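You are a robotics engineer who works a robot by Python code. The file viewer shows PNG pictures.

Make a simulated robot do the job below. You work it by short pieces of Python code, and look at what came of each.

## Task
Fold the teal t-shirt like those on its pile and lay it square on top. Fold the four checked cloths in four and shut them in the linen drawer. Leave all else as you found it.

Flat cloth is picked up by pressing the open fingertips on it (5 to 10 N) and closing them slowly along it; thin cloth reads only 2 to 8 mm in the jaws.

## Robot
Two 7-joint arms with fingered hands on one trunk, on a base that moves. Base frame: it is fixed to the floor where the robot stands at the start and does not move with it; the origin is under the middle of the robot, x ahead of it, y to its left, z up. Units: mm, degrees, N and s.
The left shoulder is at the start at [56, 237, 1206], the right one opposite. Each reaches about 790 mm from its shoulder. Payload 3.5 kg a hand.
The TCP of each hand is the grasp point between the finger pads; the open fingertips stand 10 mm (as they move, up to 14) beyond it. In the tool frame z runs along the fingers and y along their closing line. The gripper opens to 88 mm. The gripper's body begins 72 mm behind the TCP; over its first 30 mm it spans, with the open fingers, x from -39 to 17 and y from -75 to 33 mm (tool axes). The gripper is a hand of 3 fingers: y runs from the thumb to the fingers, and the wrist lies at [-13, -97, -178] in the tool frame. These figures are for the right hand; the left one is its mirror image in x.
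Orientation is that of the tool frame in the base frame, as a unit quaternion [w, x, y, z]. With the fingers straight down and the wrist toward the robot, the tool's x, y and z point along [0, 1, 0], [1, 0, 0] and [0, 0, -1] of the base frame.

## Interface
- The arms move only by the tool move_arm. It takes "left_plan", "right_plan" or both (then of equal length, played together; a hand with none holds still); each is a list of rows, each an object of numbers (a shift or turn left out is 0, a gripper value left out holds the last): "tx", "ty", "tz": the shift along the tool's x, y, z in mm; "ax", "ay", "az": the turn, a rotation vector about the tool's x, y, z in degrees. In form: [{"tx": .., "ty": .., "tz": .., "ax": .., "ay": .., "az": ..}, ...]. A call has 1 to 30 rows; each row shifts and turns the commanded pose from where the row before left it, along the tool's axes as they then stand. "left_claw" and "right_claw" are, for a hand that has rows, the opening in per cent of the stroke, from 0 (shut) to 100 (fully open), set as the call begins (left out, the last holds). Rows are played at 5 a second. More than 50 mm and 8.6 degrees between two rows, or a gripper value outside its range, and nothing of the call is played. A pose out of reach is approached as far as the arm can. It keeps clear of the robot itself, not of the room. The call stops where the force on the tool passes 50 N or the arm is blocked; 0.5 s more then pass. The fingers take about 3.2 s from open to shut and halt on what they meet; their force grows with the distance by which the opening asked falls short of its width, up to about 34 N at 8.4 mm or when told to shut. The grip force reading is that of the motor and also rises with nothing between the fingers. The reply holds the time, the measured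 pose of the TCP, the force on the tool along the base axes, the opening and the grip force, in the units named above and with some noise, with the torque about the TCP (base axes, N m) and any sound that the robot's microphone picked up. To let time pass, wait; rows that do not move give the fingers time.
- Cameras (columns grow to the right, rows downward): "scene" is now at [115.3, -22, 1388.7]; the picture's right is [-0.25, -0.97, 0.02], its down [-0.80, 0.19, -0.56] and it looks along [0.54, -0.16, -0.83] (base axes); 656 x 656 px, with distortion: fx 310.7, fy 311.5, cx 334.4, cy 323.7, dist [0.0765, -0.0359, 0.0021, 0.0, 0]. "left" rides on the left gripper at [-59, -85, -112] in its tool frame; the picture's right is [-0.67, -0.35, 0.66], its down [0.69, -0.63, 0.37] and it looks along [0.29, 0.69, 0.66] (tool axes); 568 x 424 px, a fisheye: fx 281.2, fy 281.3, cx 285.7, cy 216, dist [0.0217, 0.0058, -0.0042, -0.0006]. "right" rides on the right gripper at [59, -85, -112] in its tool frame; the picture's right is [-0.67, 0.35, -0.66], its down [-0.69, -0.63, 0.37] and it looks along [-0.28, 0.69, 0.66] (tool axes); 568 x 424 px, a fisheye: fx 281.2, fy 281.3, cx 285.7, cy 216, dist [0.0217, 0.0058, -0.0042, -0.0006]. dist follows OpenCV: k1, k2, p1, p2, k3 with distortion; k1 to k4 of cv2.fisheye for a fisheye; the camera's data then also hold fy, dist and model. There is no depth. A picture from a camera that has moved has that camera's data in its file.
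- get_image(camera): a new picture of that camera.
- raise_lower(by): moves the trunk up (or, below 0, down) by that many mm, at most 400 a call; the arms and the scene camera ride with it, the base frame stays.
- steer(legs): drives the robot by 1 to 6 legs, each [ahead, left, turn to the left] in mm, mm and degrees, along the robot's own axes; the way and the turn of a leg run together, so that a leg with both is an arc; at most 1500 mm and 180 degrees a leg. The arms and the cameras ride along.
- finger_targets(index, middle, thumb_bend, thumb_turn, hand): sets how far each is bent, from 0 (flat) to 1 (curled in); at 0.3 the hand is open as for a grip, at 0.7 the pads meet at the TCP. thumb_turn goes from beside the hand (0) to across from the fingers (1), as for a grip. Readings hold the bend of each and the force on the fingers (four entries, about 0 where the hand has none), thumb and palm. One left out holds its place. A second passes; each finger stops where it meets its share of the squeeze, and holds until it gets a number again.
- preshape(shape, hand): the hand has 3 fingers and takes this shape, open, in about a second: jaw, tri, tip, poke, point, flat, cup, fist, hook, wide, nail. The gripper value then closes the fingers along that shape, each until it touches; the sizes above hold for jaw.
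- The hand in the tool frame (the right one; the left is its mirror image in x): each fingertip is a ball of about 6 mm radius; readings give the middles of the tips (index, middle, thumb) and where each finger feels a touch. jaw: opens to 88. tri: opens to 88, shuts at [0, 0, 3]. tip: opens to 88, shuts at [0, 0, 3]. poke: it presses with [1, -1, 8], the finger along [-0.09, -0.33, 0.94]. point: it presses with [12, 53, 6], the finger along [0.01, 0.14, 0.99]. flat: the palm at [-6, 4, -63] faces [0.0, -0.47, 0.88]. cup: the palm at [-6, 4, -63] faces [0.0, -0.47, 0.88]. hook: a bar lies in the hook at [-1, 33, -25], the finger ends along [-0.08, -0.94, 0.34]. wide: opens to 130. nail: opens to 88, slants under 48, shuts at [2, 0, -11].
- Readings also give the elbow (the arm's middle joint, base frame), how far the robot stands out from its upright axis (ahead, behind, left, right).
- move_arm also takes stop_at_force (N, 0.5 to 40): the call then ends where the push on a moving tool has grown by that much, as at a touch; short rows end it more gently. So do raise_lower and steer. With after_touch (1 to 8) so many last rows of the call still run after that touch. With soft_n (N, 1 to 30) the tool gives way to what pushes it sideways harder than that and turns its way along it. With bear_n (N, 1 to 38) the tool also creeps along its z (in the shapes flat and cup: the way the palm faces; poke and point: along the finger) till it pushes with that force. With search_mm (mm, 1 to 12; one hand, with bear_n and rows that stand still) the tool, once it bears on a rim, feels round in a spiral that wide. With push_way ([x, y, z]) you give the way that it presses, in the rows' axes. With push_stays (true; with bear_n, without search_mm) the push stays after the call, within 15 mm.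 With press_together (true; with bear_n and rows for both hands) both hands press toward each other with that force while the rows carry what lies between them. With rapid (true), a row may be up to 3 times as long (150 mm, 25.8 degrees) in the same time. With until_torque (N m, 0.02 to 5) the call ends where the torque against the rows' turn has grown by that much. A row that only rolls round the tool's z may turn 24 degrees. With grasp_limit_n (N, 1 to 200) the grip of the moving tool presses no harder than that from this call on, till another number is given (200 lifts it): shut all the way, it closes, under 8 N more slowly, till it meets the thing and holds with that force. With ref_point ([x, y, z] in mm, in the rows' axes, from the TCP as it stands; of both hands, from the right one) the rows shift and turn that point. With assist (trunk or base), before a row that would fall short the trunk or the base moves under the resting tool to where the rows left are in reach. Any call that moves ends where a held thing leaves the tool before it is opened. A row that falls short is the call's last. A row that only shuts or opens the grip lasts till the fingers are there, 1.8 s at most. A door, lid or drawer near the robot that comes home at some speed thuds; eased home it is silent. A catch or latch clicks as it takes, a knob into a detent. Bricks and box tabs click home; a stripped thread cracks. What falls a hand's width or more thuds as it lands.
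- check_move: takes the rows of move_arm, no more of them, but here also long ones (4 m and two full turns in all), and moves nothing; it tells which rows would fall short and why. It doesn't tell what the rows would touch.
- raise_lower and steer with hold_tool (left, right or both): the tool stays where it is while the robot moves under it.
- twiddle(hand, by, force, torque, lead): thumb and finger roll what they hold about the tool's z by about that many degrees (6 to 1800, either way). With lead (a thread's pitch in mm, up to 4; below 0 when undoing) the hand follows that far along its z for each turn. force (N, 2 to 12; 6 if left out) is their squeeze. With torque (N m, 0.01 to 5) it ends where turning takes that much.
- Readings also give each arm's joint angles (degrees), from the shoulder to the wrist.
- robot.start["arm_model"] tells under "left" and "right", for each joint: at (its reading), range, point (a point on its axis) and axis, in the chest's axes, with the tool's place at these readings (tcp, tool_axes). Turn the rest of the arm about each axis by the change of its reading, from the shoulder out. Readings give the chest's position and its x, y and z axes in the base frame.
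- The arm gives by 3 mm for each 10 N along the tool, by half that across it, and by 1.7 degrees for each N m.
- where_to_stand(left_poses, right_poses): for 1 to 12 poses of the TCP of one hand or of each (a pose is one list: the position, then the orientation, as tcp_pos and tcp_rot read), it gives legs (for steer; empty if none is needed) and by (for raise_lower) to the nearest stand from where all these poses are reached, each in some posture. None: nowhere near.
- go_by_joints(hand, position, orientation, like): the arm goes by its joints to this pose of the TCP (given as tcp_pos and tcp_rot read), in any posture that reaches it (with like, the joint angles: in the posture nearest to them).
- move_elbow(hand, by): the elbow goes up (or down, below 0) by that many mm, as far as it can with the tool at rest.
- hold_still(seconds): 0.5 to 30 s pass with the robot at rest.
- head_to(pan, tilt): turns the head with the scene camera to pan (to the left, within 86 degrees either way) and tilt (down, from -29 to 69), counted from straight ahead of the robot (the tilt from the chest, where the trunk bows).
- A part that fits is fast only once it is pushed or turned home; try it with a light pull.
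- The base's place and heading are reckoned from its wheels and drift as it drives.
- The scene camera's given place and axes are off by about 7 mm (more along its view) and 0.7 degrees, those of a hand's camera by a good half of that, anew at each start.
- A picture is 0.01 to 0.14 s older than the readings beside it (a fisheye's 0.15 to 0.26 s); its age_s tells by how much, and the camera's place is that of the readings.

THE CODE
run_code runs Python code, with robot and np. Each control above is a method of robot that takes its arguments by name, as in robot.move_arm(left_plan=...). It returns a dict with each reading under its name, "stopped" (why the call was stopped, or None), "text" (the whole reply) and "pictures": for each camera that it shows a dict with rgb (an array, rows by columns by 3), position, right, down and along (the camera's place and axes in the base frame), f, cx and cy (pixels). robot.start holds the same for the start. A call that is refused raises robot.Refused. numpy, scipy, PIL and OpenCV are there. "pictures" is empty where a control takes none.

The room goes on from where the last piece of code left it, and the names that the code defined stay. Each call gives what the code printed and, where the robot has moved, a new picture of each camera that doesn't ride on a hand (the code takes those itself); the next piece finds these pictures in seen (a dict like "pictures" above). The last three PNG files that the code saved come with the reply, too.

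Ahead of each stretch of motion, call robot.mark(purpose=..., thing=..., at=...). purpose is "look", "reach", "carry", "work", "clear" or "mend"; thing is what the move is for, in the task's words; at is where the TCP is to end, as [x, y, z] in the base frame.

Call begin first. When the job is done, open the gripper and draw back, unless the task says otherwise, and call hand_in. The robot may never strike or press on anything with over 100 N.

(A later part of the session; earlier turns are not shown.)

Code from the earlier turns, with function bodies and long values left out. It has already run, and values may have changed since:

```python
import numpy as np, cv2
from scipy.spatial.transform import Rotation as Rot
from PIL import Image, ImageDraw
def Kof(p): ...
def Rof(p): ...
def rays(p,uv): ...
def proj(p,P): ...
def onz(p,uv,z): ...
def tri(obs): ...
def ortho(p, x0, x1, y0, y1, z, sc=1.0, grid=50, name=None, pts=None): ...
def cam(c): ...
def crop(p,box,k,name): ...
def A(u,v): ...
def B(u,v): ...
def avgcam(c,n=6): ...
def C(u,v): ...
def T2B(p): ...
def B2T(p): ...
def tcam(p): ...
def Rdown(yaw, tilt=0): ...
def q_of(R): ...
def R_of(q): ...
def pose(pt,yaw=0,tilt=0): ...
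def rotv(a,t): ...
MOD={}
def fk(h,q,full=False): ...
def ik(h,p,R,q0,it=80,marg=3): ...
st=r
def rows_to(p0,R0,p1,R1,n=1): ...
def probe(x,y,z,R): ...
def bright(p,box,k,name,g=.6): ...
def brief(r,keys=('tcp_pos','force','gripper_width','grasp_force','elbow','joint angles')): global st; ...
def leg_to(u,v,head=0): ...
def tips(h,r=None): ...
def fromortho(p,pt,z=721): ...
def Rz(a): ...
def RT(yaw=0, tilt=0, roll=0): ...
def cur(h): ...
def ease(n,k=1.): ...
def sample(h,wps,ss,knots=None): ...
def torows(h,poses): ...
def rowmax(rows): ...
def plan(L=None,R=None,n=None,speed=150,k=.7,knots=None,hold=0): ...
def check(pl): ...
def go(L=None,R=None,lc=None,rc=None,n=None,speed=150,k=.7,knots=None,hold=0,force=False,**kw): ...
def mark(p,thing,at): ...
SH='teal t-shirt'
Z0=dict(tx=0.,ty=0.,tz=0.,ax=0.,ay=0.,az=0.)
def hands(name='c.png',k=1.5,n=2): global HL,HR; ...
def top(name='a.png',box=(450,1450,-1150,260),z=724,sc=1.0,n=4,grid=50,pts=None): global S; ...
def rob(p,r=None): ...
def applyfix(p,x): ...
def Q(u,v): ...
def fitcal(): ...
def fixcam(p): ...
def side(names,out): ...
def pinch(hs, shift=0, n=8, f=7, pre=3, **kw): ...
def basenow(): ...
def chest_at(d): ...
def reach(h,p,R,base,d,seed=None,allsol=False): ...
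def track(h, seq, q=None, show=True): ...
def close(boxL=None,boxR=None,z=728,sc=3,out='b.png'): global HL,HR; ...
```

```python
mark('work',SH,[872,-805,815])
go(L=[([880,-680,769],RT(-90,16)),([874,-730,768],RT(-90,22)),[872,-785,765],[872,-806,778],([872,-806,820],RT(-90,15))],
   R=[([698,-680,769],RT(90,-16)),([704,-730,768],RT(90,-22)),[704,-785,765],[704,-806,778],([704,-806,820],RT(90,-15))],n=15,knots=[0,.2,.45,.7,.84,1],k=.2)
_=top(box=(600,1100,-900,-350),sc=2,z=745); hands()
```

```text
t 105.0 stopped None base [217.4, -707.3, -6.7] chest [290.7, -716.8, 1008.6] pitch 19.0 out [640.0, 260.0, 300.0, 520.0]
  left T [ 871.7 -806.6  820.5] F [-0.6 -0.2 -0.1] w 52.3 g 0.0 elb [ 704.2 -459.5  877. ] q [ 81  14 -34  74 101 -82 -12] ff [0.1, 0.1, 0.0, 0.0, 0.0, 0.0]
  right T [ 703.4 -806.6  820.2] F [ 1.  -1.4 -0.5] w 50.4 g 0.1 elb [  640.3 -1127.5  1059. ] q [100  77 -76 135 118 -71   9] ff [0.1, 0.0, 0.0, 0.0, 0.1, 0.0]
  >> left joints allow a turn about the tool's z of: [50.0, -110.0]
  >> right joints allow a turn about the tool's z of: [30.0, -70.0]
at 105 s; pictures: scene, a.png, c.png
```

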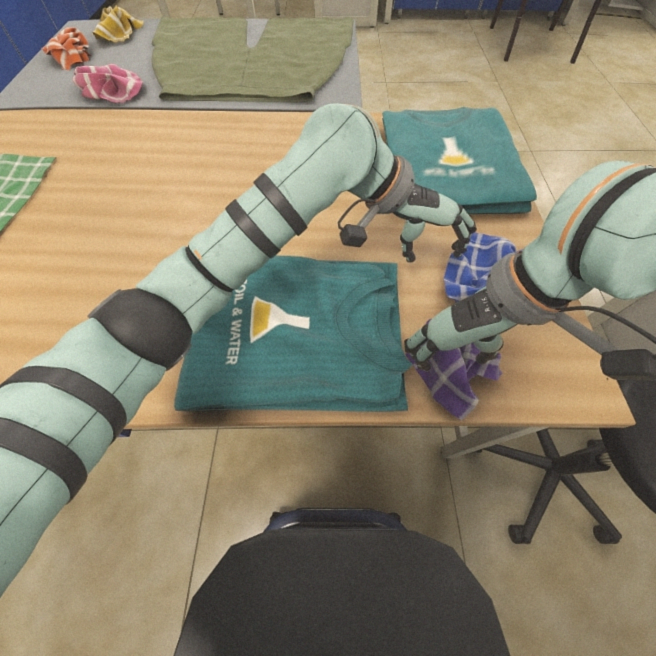

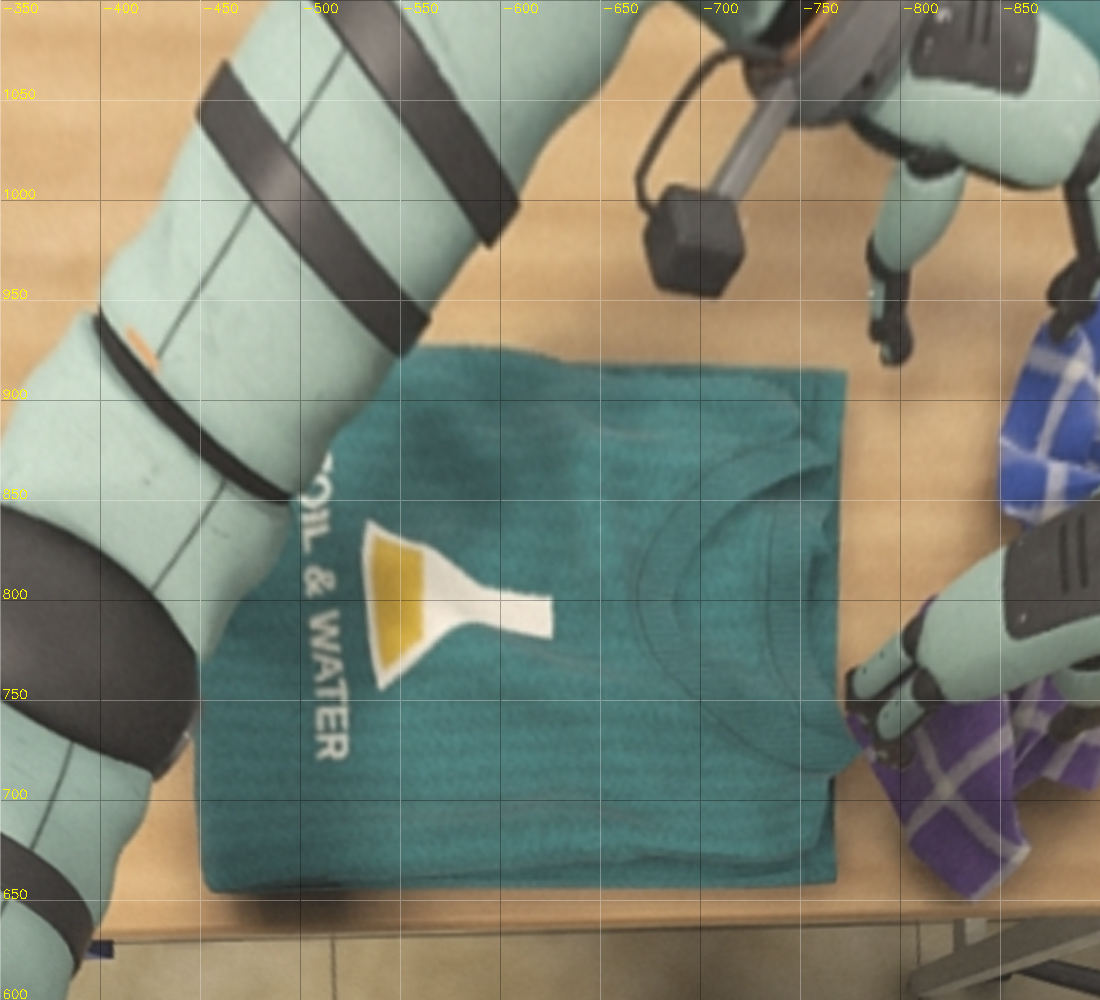

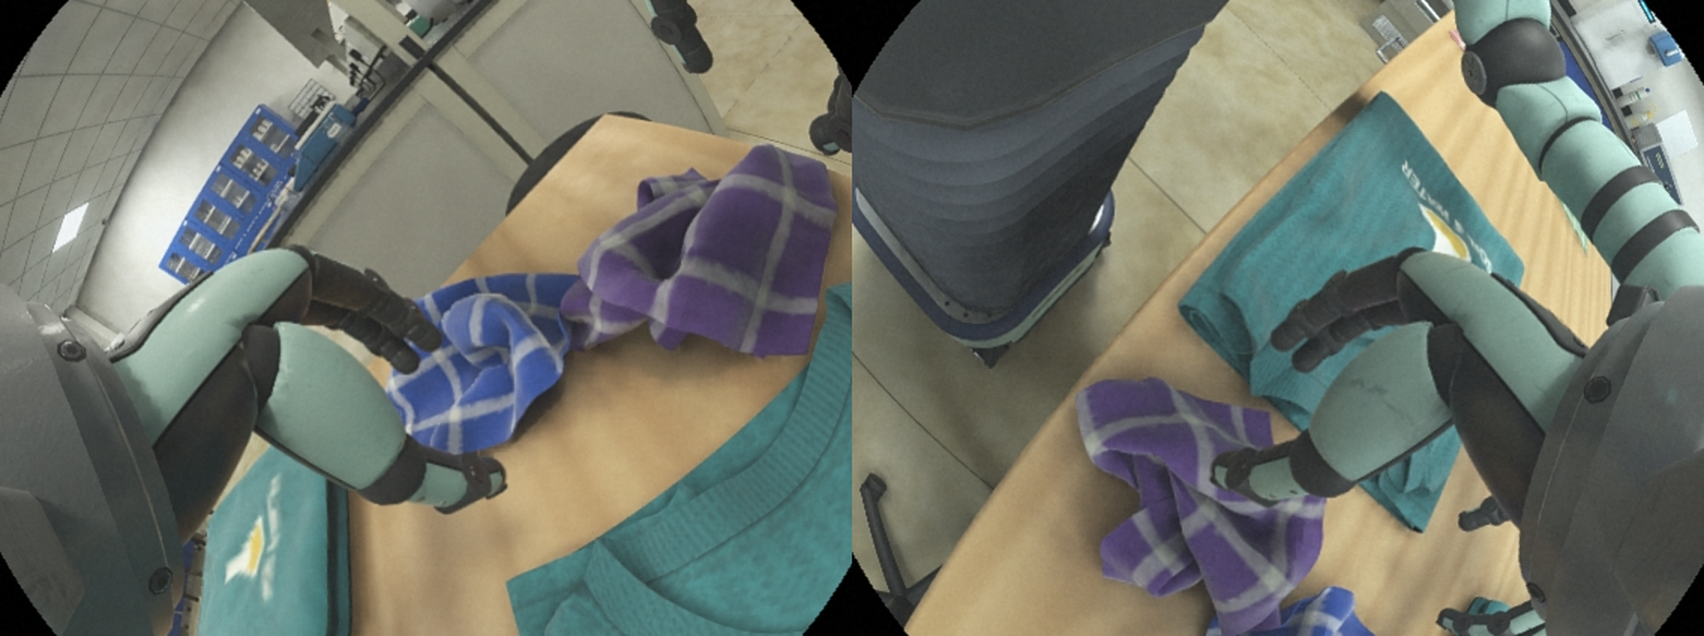

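```python
HR=avgcam('right',6); Sf=fixcam(S)
q=dict(HR); im=Image.fromarray((255*(HR['rgb']/255.)**.6).astype(np.uint8)).crop((0,0,284,260)).resize((1136,1040),Image.LANCZOS); d=ImageDraw.Draw(im)
for uv,c in [((270,529),'red'),((405,531),'lime'),((455,546),'yellow'),((493,602),'cyan')]:
    for z in range(400,951,50):
        P=onz(Sf,[uv],z); a,b=proj(HR,P)[0]; d.ellipse([a*4,b*4,a*4+4,b*4+4],fill=c); d.text((a*4+6,b*4),'%d/%d'%(z,rob(P[0])[0]),fill=c)
im.save('b.png')
ortho(tcam(Sf),1000,1450,-1120,-720,760,sc=2.5,grid=25,name='a.png')
```

```text
at 105 s; pictures: b.png, a.png
```

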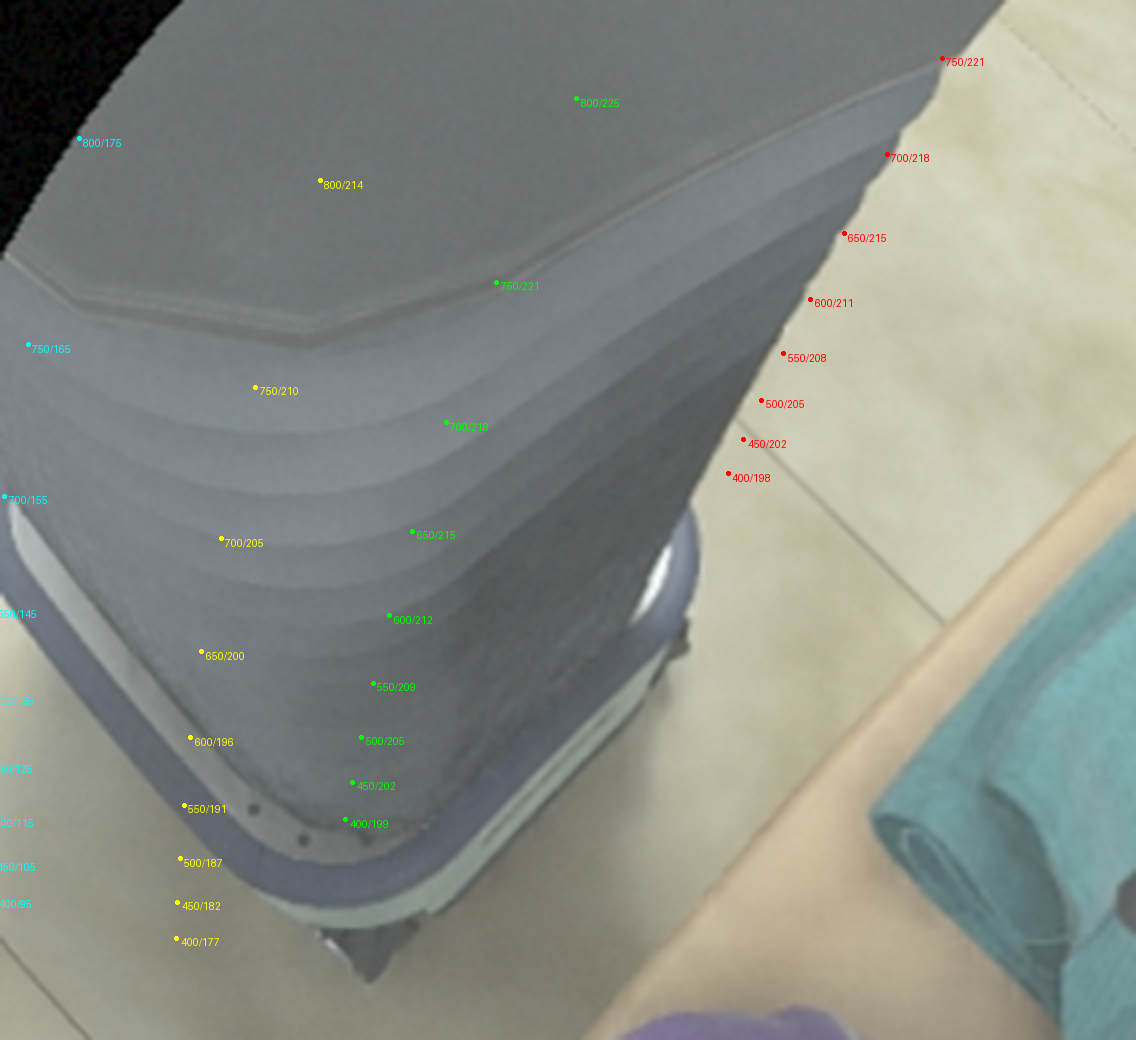

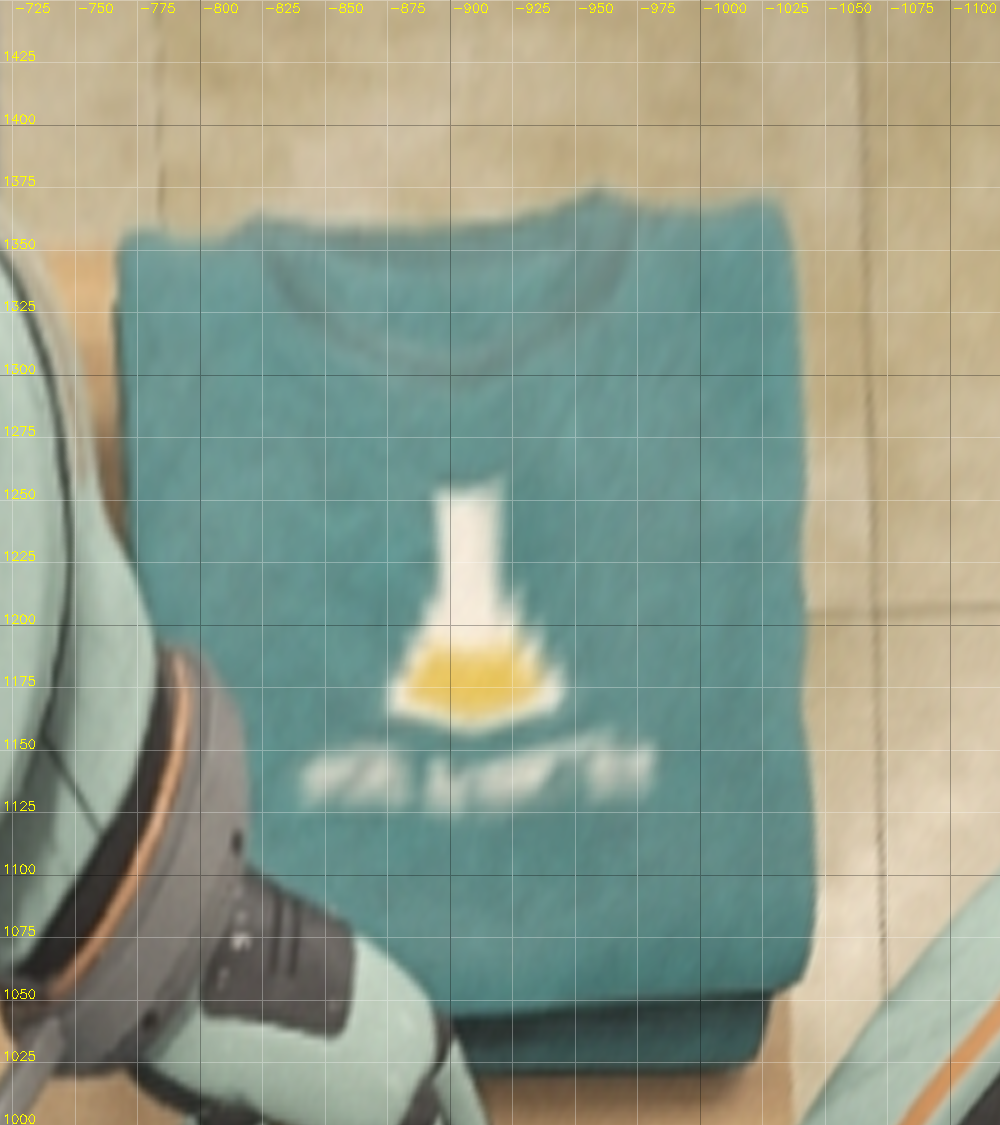

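```python
print('wheels',B2T(onz(Sf,[(519,532),(608,533),(488,447)],30)),'leg',B2T(onz(Sf,[(443,456)],0)),'hub',B2T(onz(Sf,[(563,465)],100)),'seat',B2T(onz(Sf,[(603,430),(620,490),(656,512)],520)))
print('table edge',B2T(onz(Sf,[(100,424),(330,424),(634,421)],722)))
for d,x in ((0,None),):
    pass
for bb in [(390,-360,-60),(390,-420,-50),(370,-450,-45),(350,-500,-40)]:
  for y0 in (-15,-25):
    print('---',bb,y0)
    for h,p,yw in (('right',[690,-673,735],y0),('left',[885,-673,735],-180-y0)):
        for tl in (15,30):
            e,q,el=reach(h,p,RT(yw,tl),bb,190,seed=st[h+'_joint angles']); print(h,tl,round(e,1),np.round(q).astype(int),el)
```

```text
wheels [[  489.8 -1223.5    30. ]
 [  495.2 -1486.2    30. ]
 [  722.2 -1187.     30. ]] leg [[  692.3 -1041.6     0. ]] hub [[  669.  -1369.7   100. ]] seat [[  689.  -1194.5   520. ]
 [  585.5 -1184.1   520. ]
 [  552.  -1234.    520. ]]
table edge [[  640.   -348.3   722. ]
 [  642.5  -663.4   722. ]
 [  660.  -1079.3   722. ]]
--- (390, -360, -60) -15
right 15 0.0 [ 81  30 -79 123  40 -85  96] [ 344.2 -847.7  882.2]
right 30 0.2 [ 62  29 -73 125  13 -76  85] [ 290.7 -810.1  803.6]
left 15 0.0 [  49   56  -18   79  150 -116  -46] [ 925.3 -379.6  861.4]
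left 30 0.3 [  47   44   -3   68  161 -136  -37] [ 896.1 -401.8  821.1]
--- (390, -360, -60) -25
right 15 0.2 [ 82  26 -81 123  43 -99 111] [ 365.9 -839.3  882.9]
right 30 0.0 [ 65  25 -77 125  14 -93 101] [ 318.1 -804.4  805. ]
left 15 0.0 [  43   57  -13   85  143 -105  -43] [ 922.7 -355.5  852.9]
left 30 0.1 [  42   53  -10   76  155 -110  -50] [ 912.  -357.7  835.1]
--- (390, -420, -50) -15
right 15 0.0 [  75   29  -80  133   42 -107  113] [ 416.1 -901.2  857.2]
right 30 0.2 [ 39  22 -64 134   4 -87  74] [ 306.6 -796.8  727.8]
left 15 0.1 [  55   51  -24   81  150 -119  -44] [ 917.1 -383.2  855.9]
left 30 5.0 [  52   42  -12   70  161 -134  -39] [ 893.5 -399.6  822.1]
--- (390, -420, -50) -25
right 15 0.0 [  75   24  -80  131   48 -124  128] [ 434.6 -882.5  846.1]
right 30 0.0 [ 38  16 -67 131  -1 -99  83] [ 322.4 -770.2  717.9]
left 15 0.0 [  49   52  -20   86  143 -109  -42] [ 912.7 -359.9  846.5]
left 30 0.0 [  47   49  -16   77  156 -113  -48] [ 902.7 -363.1  830.7]
--- (370, -450, -45) -15
right 15 0.1 [  75   26  -80  132   45 -116  121] [ 447.9 -915.1  850. ]
right 30 0.0 [ 36  18 -65 133   0 -92  76] [ 321.9 -808.9  717.7]
left 15 0.1 [  59   48  -27   75  153 -124  -45] [ 893.8 -393.2  861.5]
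left 30 19.3 [  54   33   -3   64  161 -151  -28] [ 854.5 -423.   809.8]
--- (370, -450, -45) -25
right 15 0.0 [  74   21  -80  130   53 -133  136] [ 462.  -892.5  836.3]
right 30 0.1 [  37   13  -68  129   -4 -105   87] [ 339.5 -786.9  713. ]
left 15 0.0 [  54   50  -23   81  146 -114  -43] [ 889.  -370.   850.7]
left 30 0.0 [  53   47  -20   71  159 -120  -48] [ 881.1 -376.7  838. ]
--- (350, -500, -40) -15
right 15 0.0 [  76   19  -82  129   51 -129  132] [ 490.9 -927.2  842.9]
right 30 0.0 [  40   13  -71  129   -2 -104   87] [ 361.2 -846.7  718.5]
left 15 0.2 [  62   48  -30   72  157 -130  -46] [ 870.2 -406.   868.2]
left 30 36.6 [  56   37  -11   62  161 -146  -37] [ 841.1 -422.9  822.5]
--- (350, -500, -40) -25
right 15 0.0 [  75   14  -81  126   62 -147  150] [ 499.6 -902.1  830.3]
right 30 0.3 [  40    8  -73  125   -2 -117   98] [ 377.3 -822.6  716.5]
left 15 0.0 [  56   50  -25   78  150 -120  -44] [ 864.  -383.4  856.8]
left 30 3.0 [  53   39   -9   67  161 -139  -35] [ 839.6 -410.5  819. ]
at 105 s; pictures: none, as the robot has not moved
```

```python
def viabase(p,R,btarget):
    # pose now that rides to (p,R) when the base goes to btarget
    b=basenow(); M=Rz(b[2]-btarget[2]); return (M@(np.array(p,float)-[btarget[0],btarget[1],0])+[b[0],b[1],0],M@R)
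bp=(368,-450,-45)
mark('reach',SH,[897,-673,815])
go(L=[viabase([897,-673,815],RT(-160,15),bp)],R=[viabase([680,-673,815],RT(-20,15),bp)],lc=48,rc=48,speed=220)
r=robot.steer(legs=[leg_to(*bp)]); brief(r); print(basenow())
close((780,1000,-800,-570),(600,820,-800,-570),z=740); hands()
_=top(box=(600,1100,-900,-350),sc=2,z=745)
```

```text
t 108.8 stopped None base [217.4, -707.3, -6.7] chest [290.7, -714.6, 1008.9] pitch 19.0 out [660.0, 260.0, 510.0, 300.0]
  left T [ 833.4 -454.7  812.9] F [-1.5  0.  -1.5] w 42.0 g 0.0 elb [ 633.7 -241.5  897. ] q [  63   55  -24   81  160 -124  -34] ff [0.1, 0.1, 0.1, 0.0, 0.0, 0.1]
  right T [ 682.  -609.   814.8] F [ 1.6 -1.4 -0.5] w 42.2 g 0.0 elb [ 623.9 -882.6  769. ] q [  58    8  -57  138   62 -156  117] ff [0.0, 0.0, 0.1, 0.1, 0.0, 0.0]
  >> left joints allow a turn about the tool's z of: [0.0, -180.0]
  >> right joints allow a turn about the tool's z of: [20.0, -340.0]
t 111.2 stopped None base [307.3, -498.0, -50.2] chest [350.5, -549.2, 1008.9] pitch 12.1 out [660.0, 260.0, 510.0, 300.0]
  left T [ 896.  -661.1  813.6] F [-1.6  0.2 -1.4] w 42.0 g 0.0 elb [ 901.6 -369.4  897. ] q [  63   55  -24   81  160 -124  -34] ff [0.0, 0.0, 0.0, 0.0, 0.0, 0.0]
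  right T [ 680.  -667.3  815. ] F [ 0.6 -1.1 -0.3] w 42.2 g 0.0 elb [ 448.3 -823.9  769. ] q [  58    8  -57  138   62 -156  117] ff [0.0, 0.0, 0.0, 0.0, 0.1, 0.1]
(np.float64(366.4971399289761), np.float64(-456.19857126462), np.float64(-43.1))
at 111 s; pictures: scene, b.png, c.png, a.png
```

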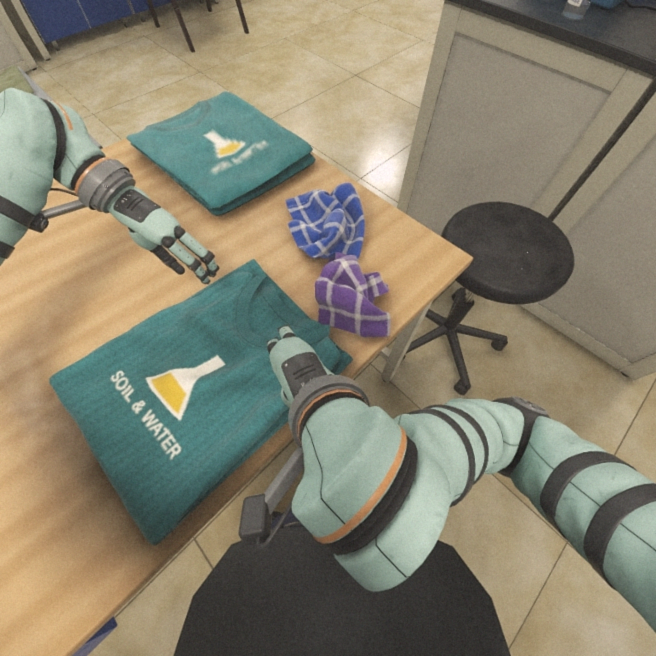

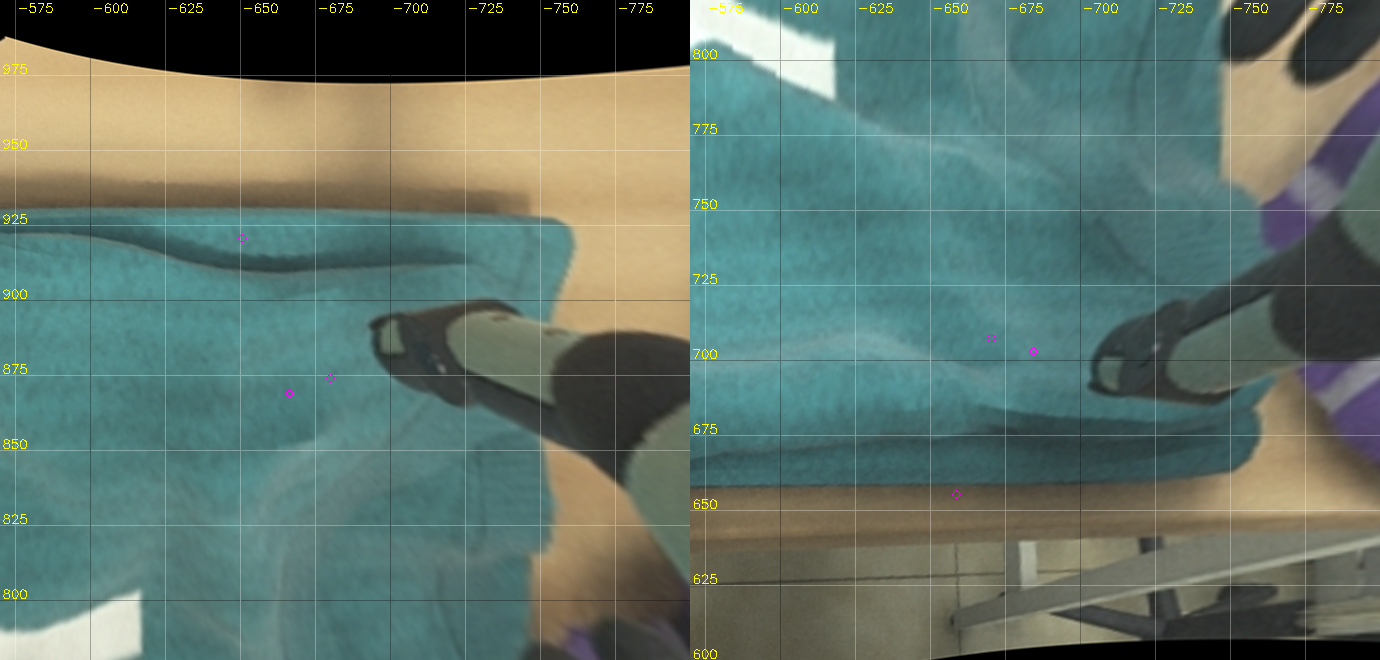

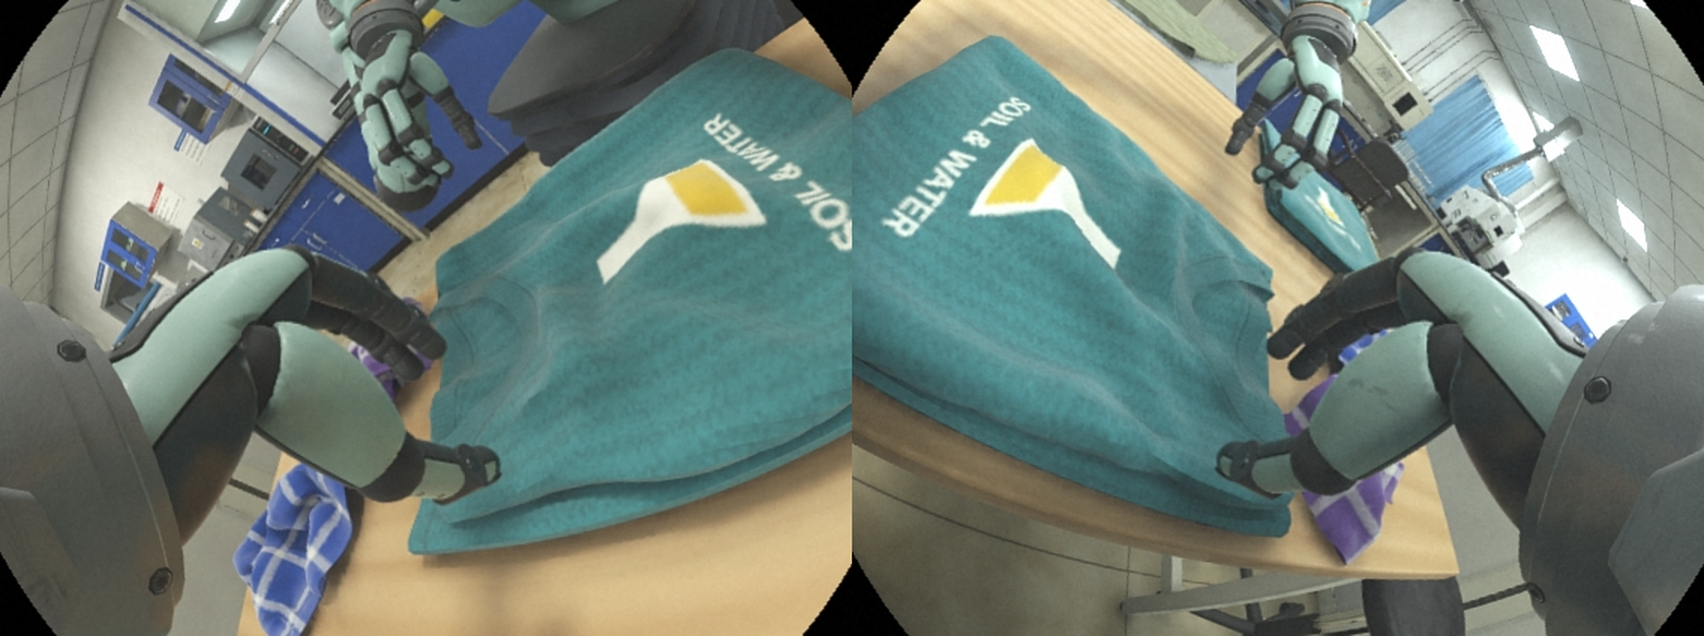

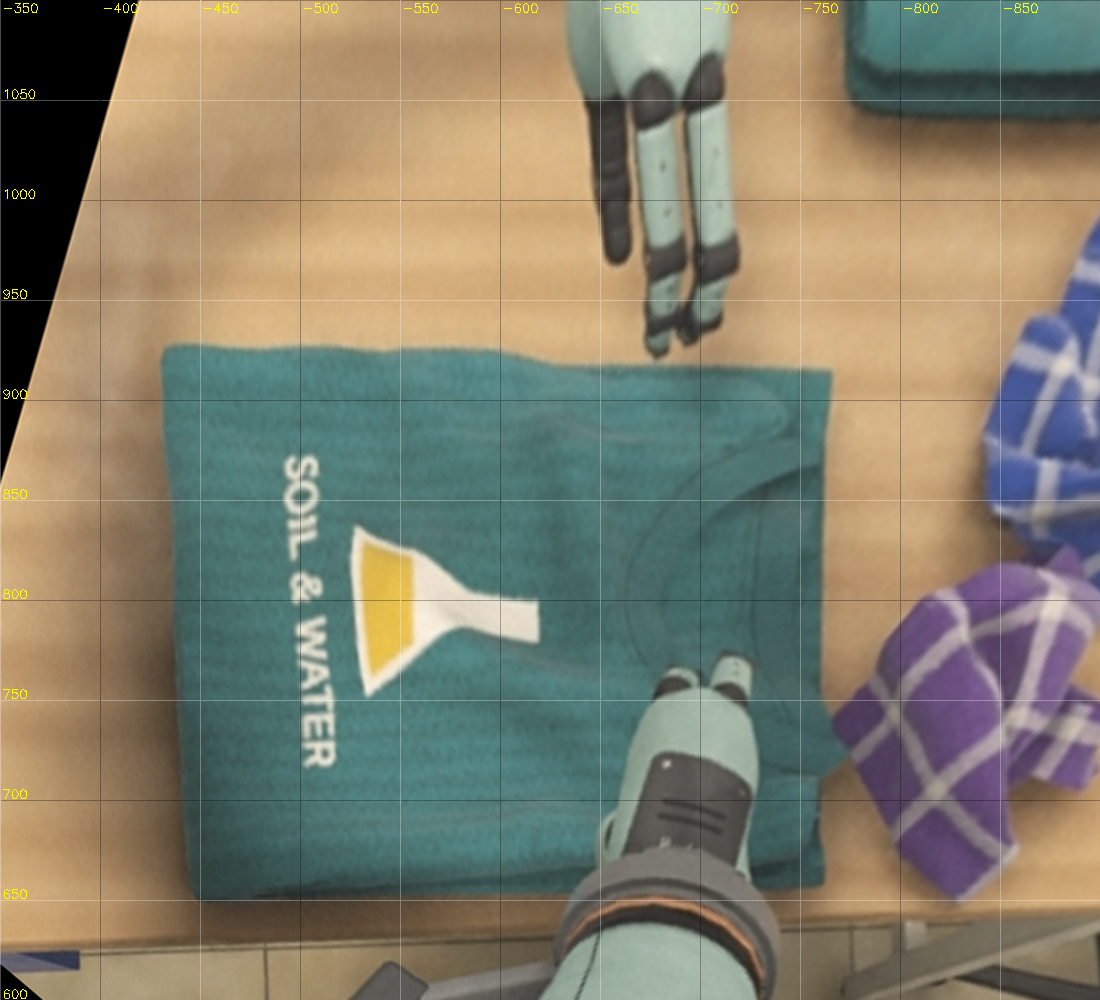

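```python
def tcp_for(tip,R,s,which='thumb'):
    # TCP that puts the thumb (or the fingers) at tip, tips s apart
    return np.array(tip,float)+R[:,1]*s/2*(1 if which=='thumb' else -1)-R[:,2]*2.5
def scoop_poses(h,s0,t1,n,outer='thumb',stay=1.,dz=0.,rate=5.5):
    p,R=cur(h); y=R[:,1]; yaw=np.degrees(np.arctan2(y[1],y[0])); t0=np.degrees(np.arcsin(y[2])); e=np.array([y[0],y[1],0]);e/=np.linalg.norm(e)
    sg=1 if outer=='thumb' else -1
    low=p-sg*y*s0/2+R[:,2]*2.5; inner=p+sg*y*s0/2+R[:,2]*2.5; out=[]
    for i in range(1,n+1):
        s=max(12,s0-rate*i); f=(s0-s)/(s0-12); t=t0+(t1-t0)*f; Ri=R@Rot.from_euler('x',-(t-t0),degrees=True).as_matrix()
        inn=inner-sg*e*(1-stay)*(s0-s)
        q=inn-sg*Ri[:,1]*s/2-Ri[:,2]*2.5
        q[2]=low[2]+dz*f+sg*Ri[2,1]*s/2-Ri[2,2]*2.5
        out.append((q,Ri))
    return out
Rl,Rr=RT(-158,15),RT(-20,15)
pl,pr=tcp_for([932,-658,731],Rl,60),tcp_for([655,-660,731],Rr,60)
print(pl,pr)
mark('reach',SH,pl)
go(L=[(pl+[0,0,35],Rl),pl],R=[(pr+[0,0,35],Rr),pr],lc=55,rc=55,n=6,knots=[0,.55,1])
wd=[0,-float(np.sin(np.radians(15))),float(np.cos(np.radians(15)))]
r=robot.move_arm(left_plan=[Z0]*4,right_plan=[Z0]*4,bear_n=7,push_way=wd); brief(r); print(B2T(tips('left')),B2T(tips('right')))
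sp={h+'_plan':torows(h,scoop_poses(h,60,26,10)) for h in MOD}; print(check(sp))
hands()
```

```text
[ 905.7 -668.6  741.2] [ 681.6 -669.7  741.2]
t 112.9 stopped None base [307.2, -498.0, -50.2] chest [351.1, -549.5, 1008.8] pitch 12.1 out [670.0, 260.0, 480.0, 330.0]
  left T [ 906.7 -668.6  741.5] F [-1.8 -1.5 -1.8] w 47.0 g 0.0 elb [ 886.2 -383.4  864. ] q [  60   48  -24   73  152 -124  -43] ff [0.0, 0.0, 0.0, 0.0, 0.0, 0.0]
  right T [ 682.4 -669.4  741.4] F [ 1.1 -1.3  0.3] w 47.3 g 0.1 elb [ 429.4 -874.6  787. ] q [  62   19  -72  133   44 -132  118] ff [0.0, 0.1, 0.1, 0.0, 0.0, 0.0]
  >> left joints allow a turn about the tool's z of: [20.0, -170.0]
  >> right joints allow a turn about the tool's z of: [40.0, -90.0]
t 114.0 stopped None base [307.2, -498.0, -50.2] chest [349.5, -548.4, 1009.0] pitch 12.0 out [670.0, 260.0, 480.0, 330.0]
  left T [ 906.  -668.1  737.8] F [-0.  -0.6  7.4] w 47.3 g 0.0 elb [ 884.3 -384.6  862. ] q [  60   48  -24   72  151 -124  -44] ff [0.0, 0.0, 0.0, 0.1, 6.5, 0.0]
  right T [ 681.2 -668.7  737.4] F [-0.2 -1.3 10.2] w 46.8 g 0.0 elb [ 427.5 -875.9  787. ] q [  62   20  -72  133   44 -131  118] ff [0.0, 0.1, 0.0, 0.1, 9.6, 0.0]
  >> left_mean force: [-0.5, -0.26, 4.75]
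  >> left_touch: [-, -, [-2.7, -33.8, 8.9]]
  >> right_mean force: [0.43, -1.44, 4.2]
  >> right_touch: [-, -, [2.9, -32.7, 8.7]]
  >> left joints allow a turn about the tool's z of: [20.0, -170.0]
  >> right joints allow a turn about the tool's z of: [40.0, -90.0]
[[ 876.9 -674.7  742.1]
 [ 881.4 -687.9  742.2]
 [ 933.2 -657.2  728.1]] [[ 710.7 -674.6  742.2]
 [ 706.1 -687.2  742.9]
 [ 653.8 -658.8  728.4]]
(True, 'every row is in reach')
at 114 s; pictures: scene, c.png
```

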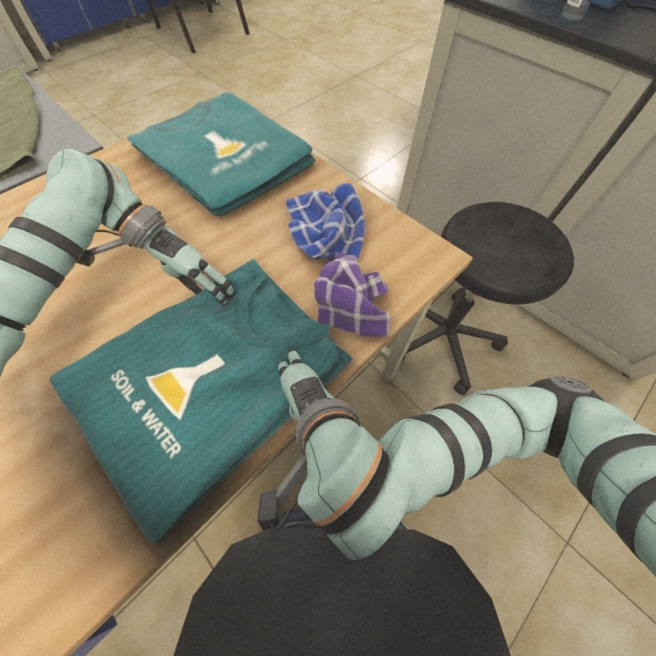

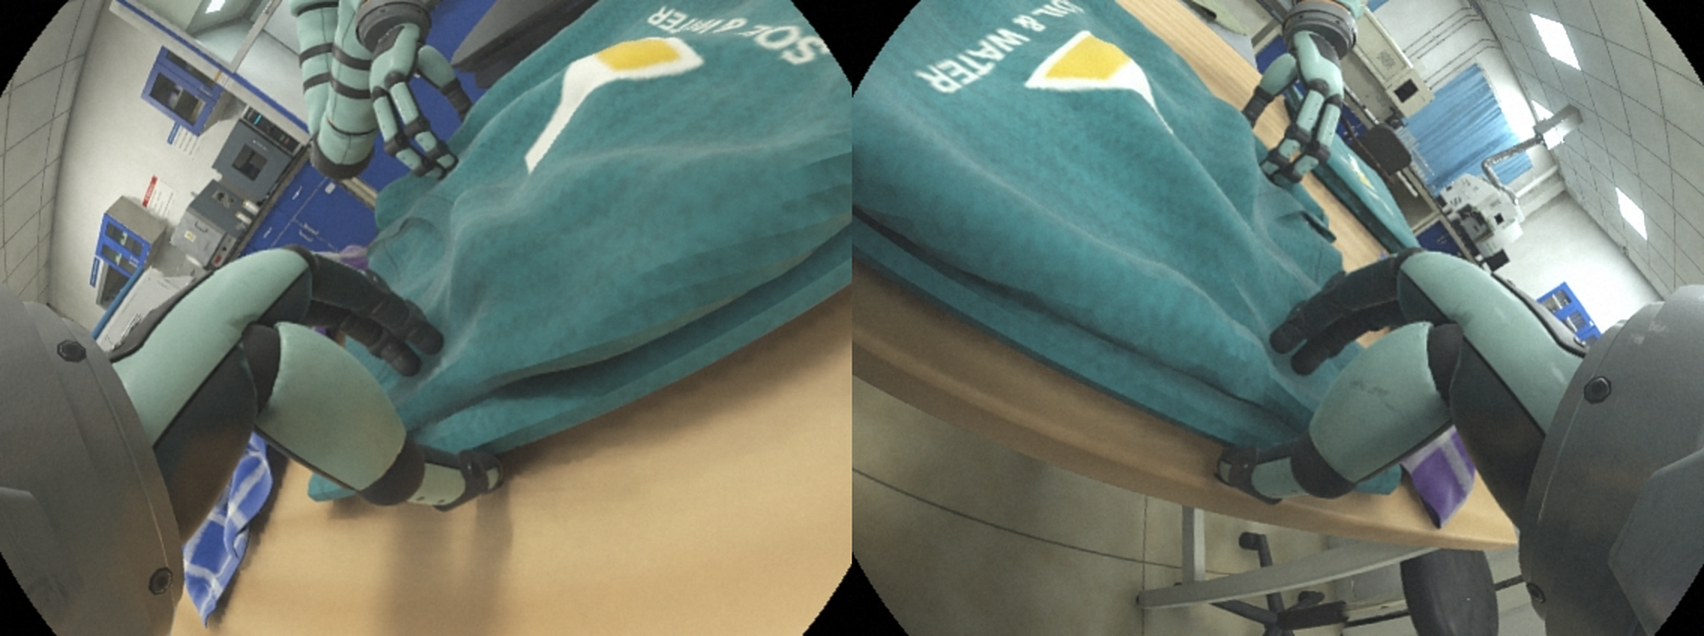

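```python
mark('work',SH,[885,-678,735])
r=robot.move_arm(**sp,left_claw=0,right_claw=0); brief(r); print(B2T(tips('left')),B2T(tips('right')))
hands('b.png')
pl,pr=cur('left')[0],cur('right')[0]
mark('carry',SH,pl+[0,0,50])
go(L=[(pl+[0,8,50],RT(-158,20,6))],R=[(pr+[0,8,50],RT(-20,20,-6))],n=4)
hands()
```

```text
t 116.5 stopped None base [307.2, -498.1, -50.2] chest [348.7, -547.6, 1009.6] pitch 12.0 out [680.0, 260.0, 470.0, 340.0]
  left T [ 885.3 -676.9  735.5] F [-2.   1.1 12.3] w 3.8 g 34.1 elb [ 875.9 -389.7  848. ] q [  58   45  -23   68  158 -124  -46] ff [0.0, 0.1, 0.1, 0.1, 4.0, 0.0]
  right T [ 702.8 -676.8  734.4] F [-0.6 -1.1 13.1] w 4.1 g 33.6 elb [ 432.7 -893.4  805. ] q [  66   23  -81  130   26 -120  120] ff [0.0, 0.1, 0.0, 0.0, 2.5, 0.1]
  >> left_touch: [-, -, [-4.2, -15.7, 10.0]]
  >> right_touch: [-, -, [3.5, -14.0, 8.7]]
  >> left joints allow a turn about the tool's z of: [10.0, -190.0]
  >> right joints allow a turn about the tool's z of: [60.0, -140.0]
[[ 877.6 -674.5  734.1]
 [ 884.4 -688.5  734.4]
 [ 895.5 -673.   728. ]] [[ 710.4 -674.3  733.8]
 [ 705.3 -686.4  733.7]
 [ 694.7 -673.8  728.1]]
t 118.1 stopped None base [307.2, -498.0, -50.2] chest [351.2, -549.2, 1008.7] pitch 12.1 out [650.0, 260.0, 500.0, 300.0]
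  left T [ 885.  -668.4  780.4] F [-1.9 -0.  -0.4] w 0.0 g 34.3 elb [ 884.2 -359.5  859. ] q [  55   51  -18   83  154 -117  -43] ff [0.1, 0.0, 0.1, 0.0, 0.1, 0.1]
  right T [ 704.4 -669.7  779.9] F [ 1.5 -0.5 -1.9] w 0.0 g 34.2 elb [ 452.  -837.6  777. ] q [  61   11  -66  130   45 -144  114] ff [0.1, 0.0, 0.1, 0.0, 0.0, 0.0]
  >> left joints allow a turn about the tool's z of: [10.0, -170.0]
  >> right joints allow a turn about the tool's z of: [40.0, -240.0]
at 118 s; pictures: scene, b.png, c.png
```

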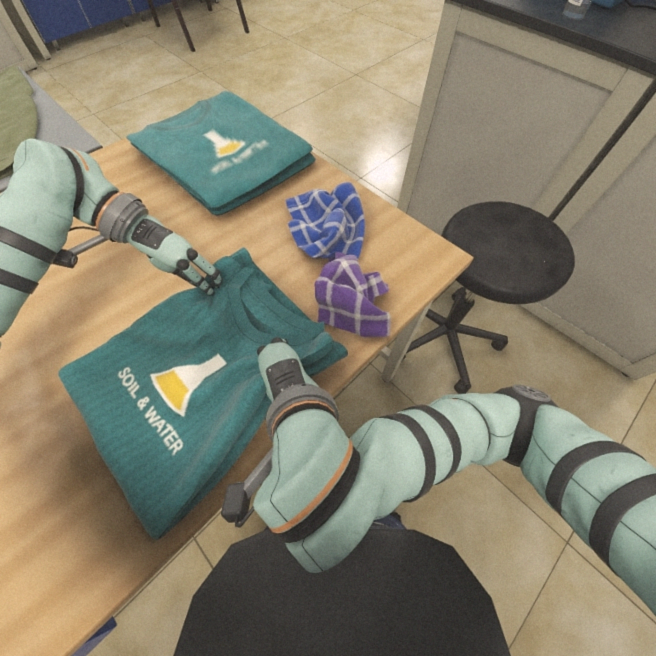

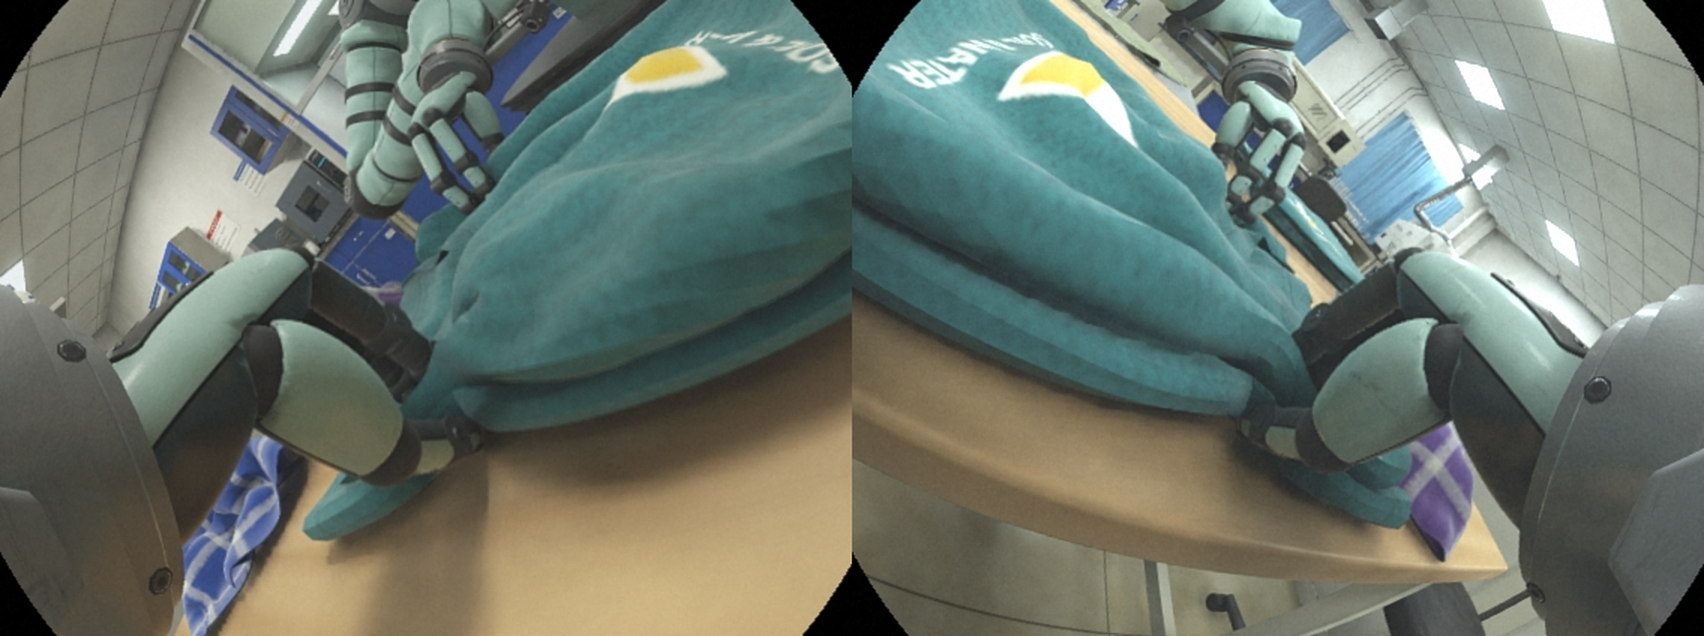

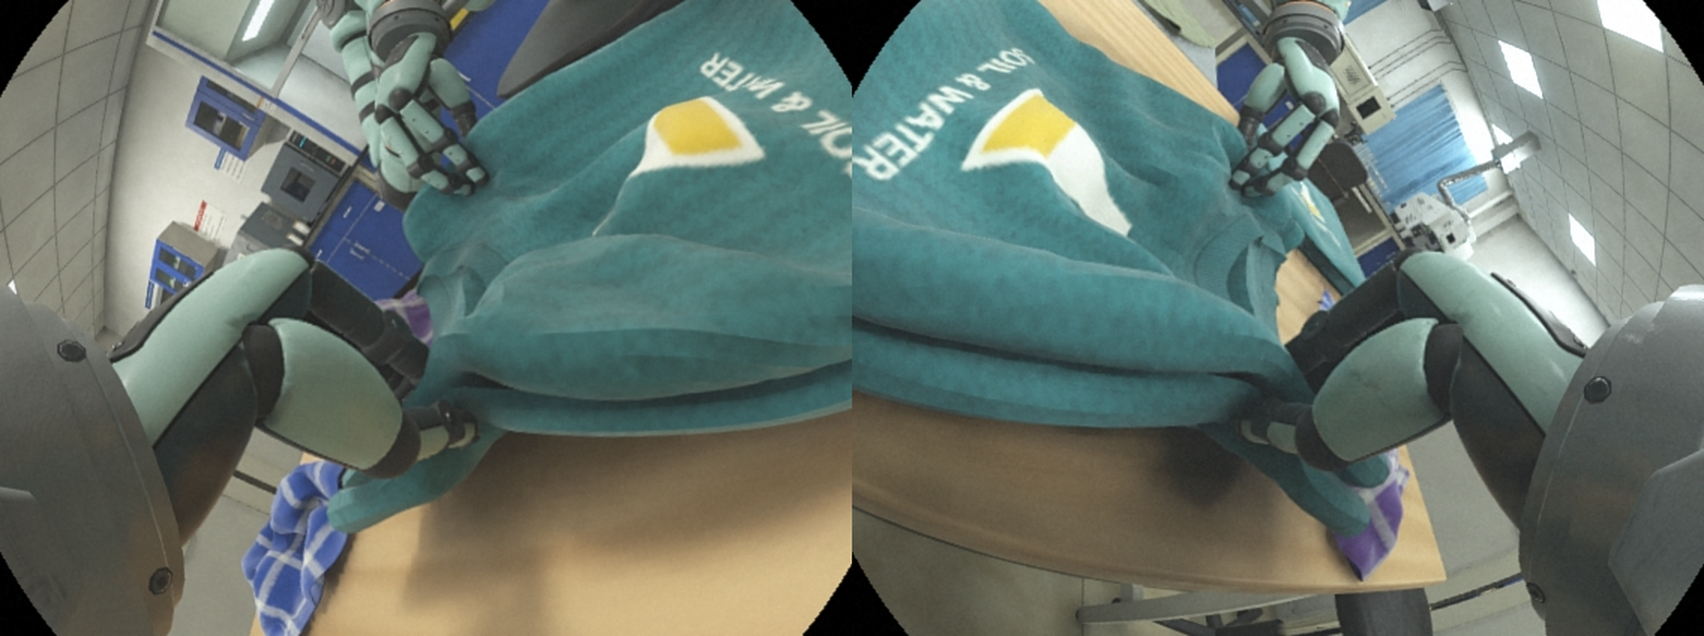

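```python
mark('carry',SH,[885,-668,970])
r=robot.raise_lower(by=190); brief(r)
hands()
```

```text
t 121.3 stopped None base [307.2, -498.0, -50.2] chest [302.8, -490.8, 1214.5] pitch 2.8 out [650.0, 260.0, 440.0, 320.0]
  left T [ 886.1 -669.5  967.9] F [-2.3  0.6 -0.7] w 0.0 g 34.2 elb [ 829.9 -392.4 1104. ] q [  58   38  -28   49  153 -126  -55] ff [0.0, 0.0, 0.0, 0.0, 0.0, 0.0]
  right T [ 705.1 -669.9  968.2] F [ 0.8 -1.5  0.3] w 0.0 g 33.9 elb [ 411.5 -852.7 1066. ] q [  62   18  -74  119   43 -117  112] ff [0.0, 0.1, 0.0, 0.1, 0.0, 0.1]
at 122 s; pictures: scene, c.png
```

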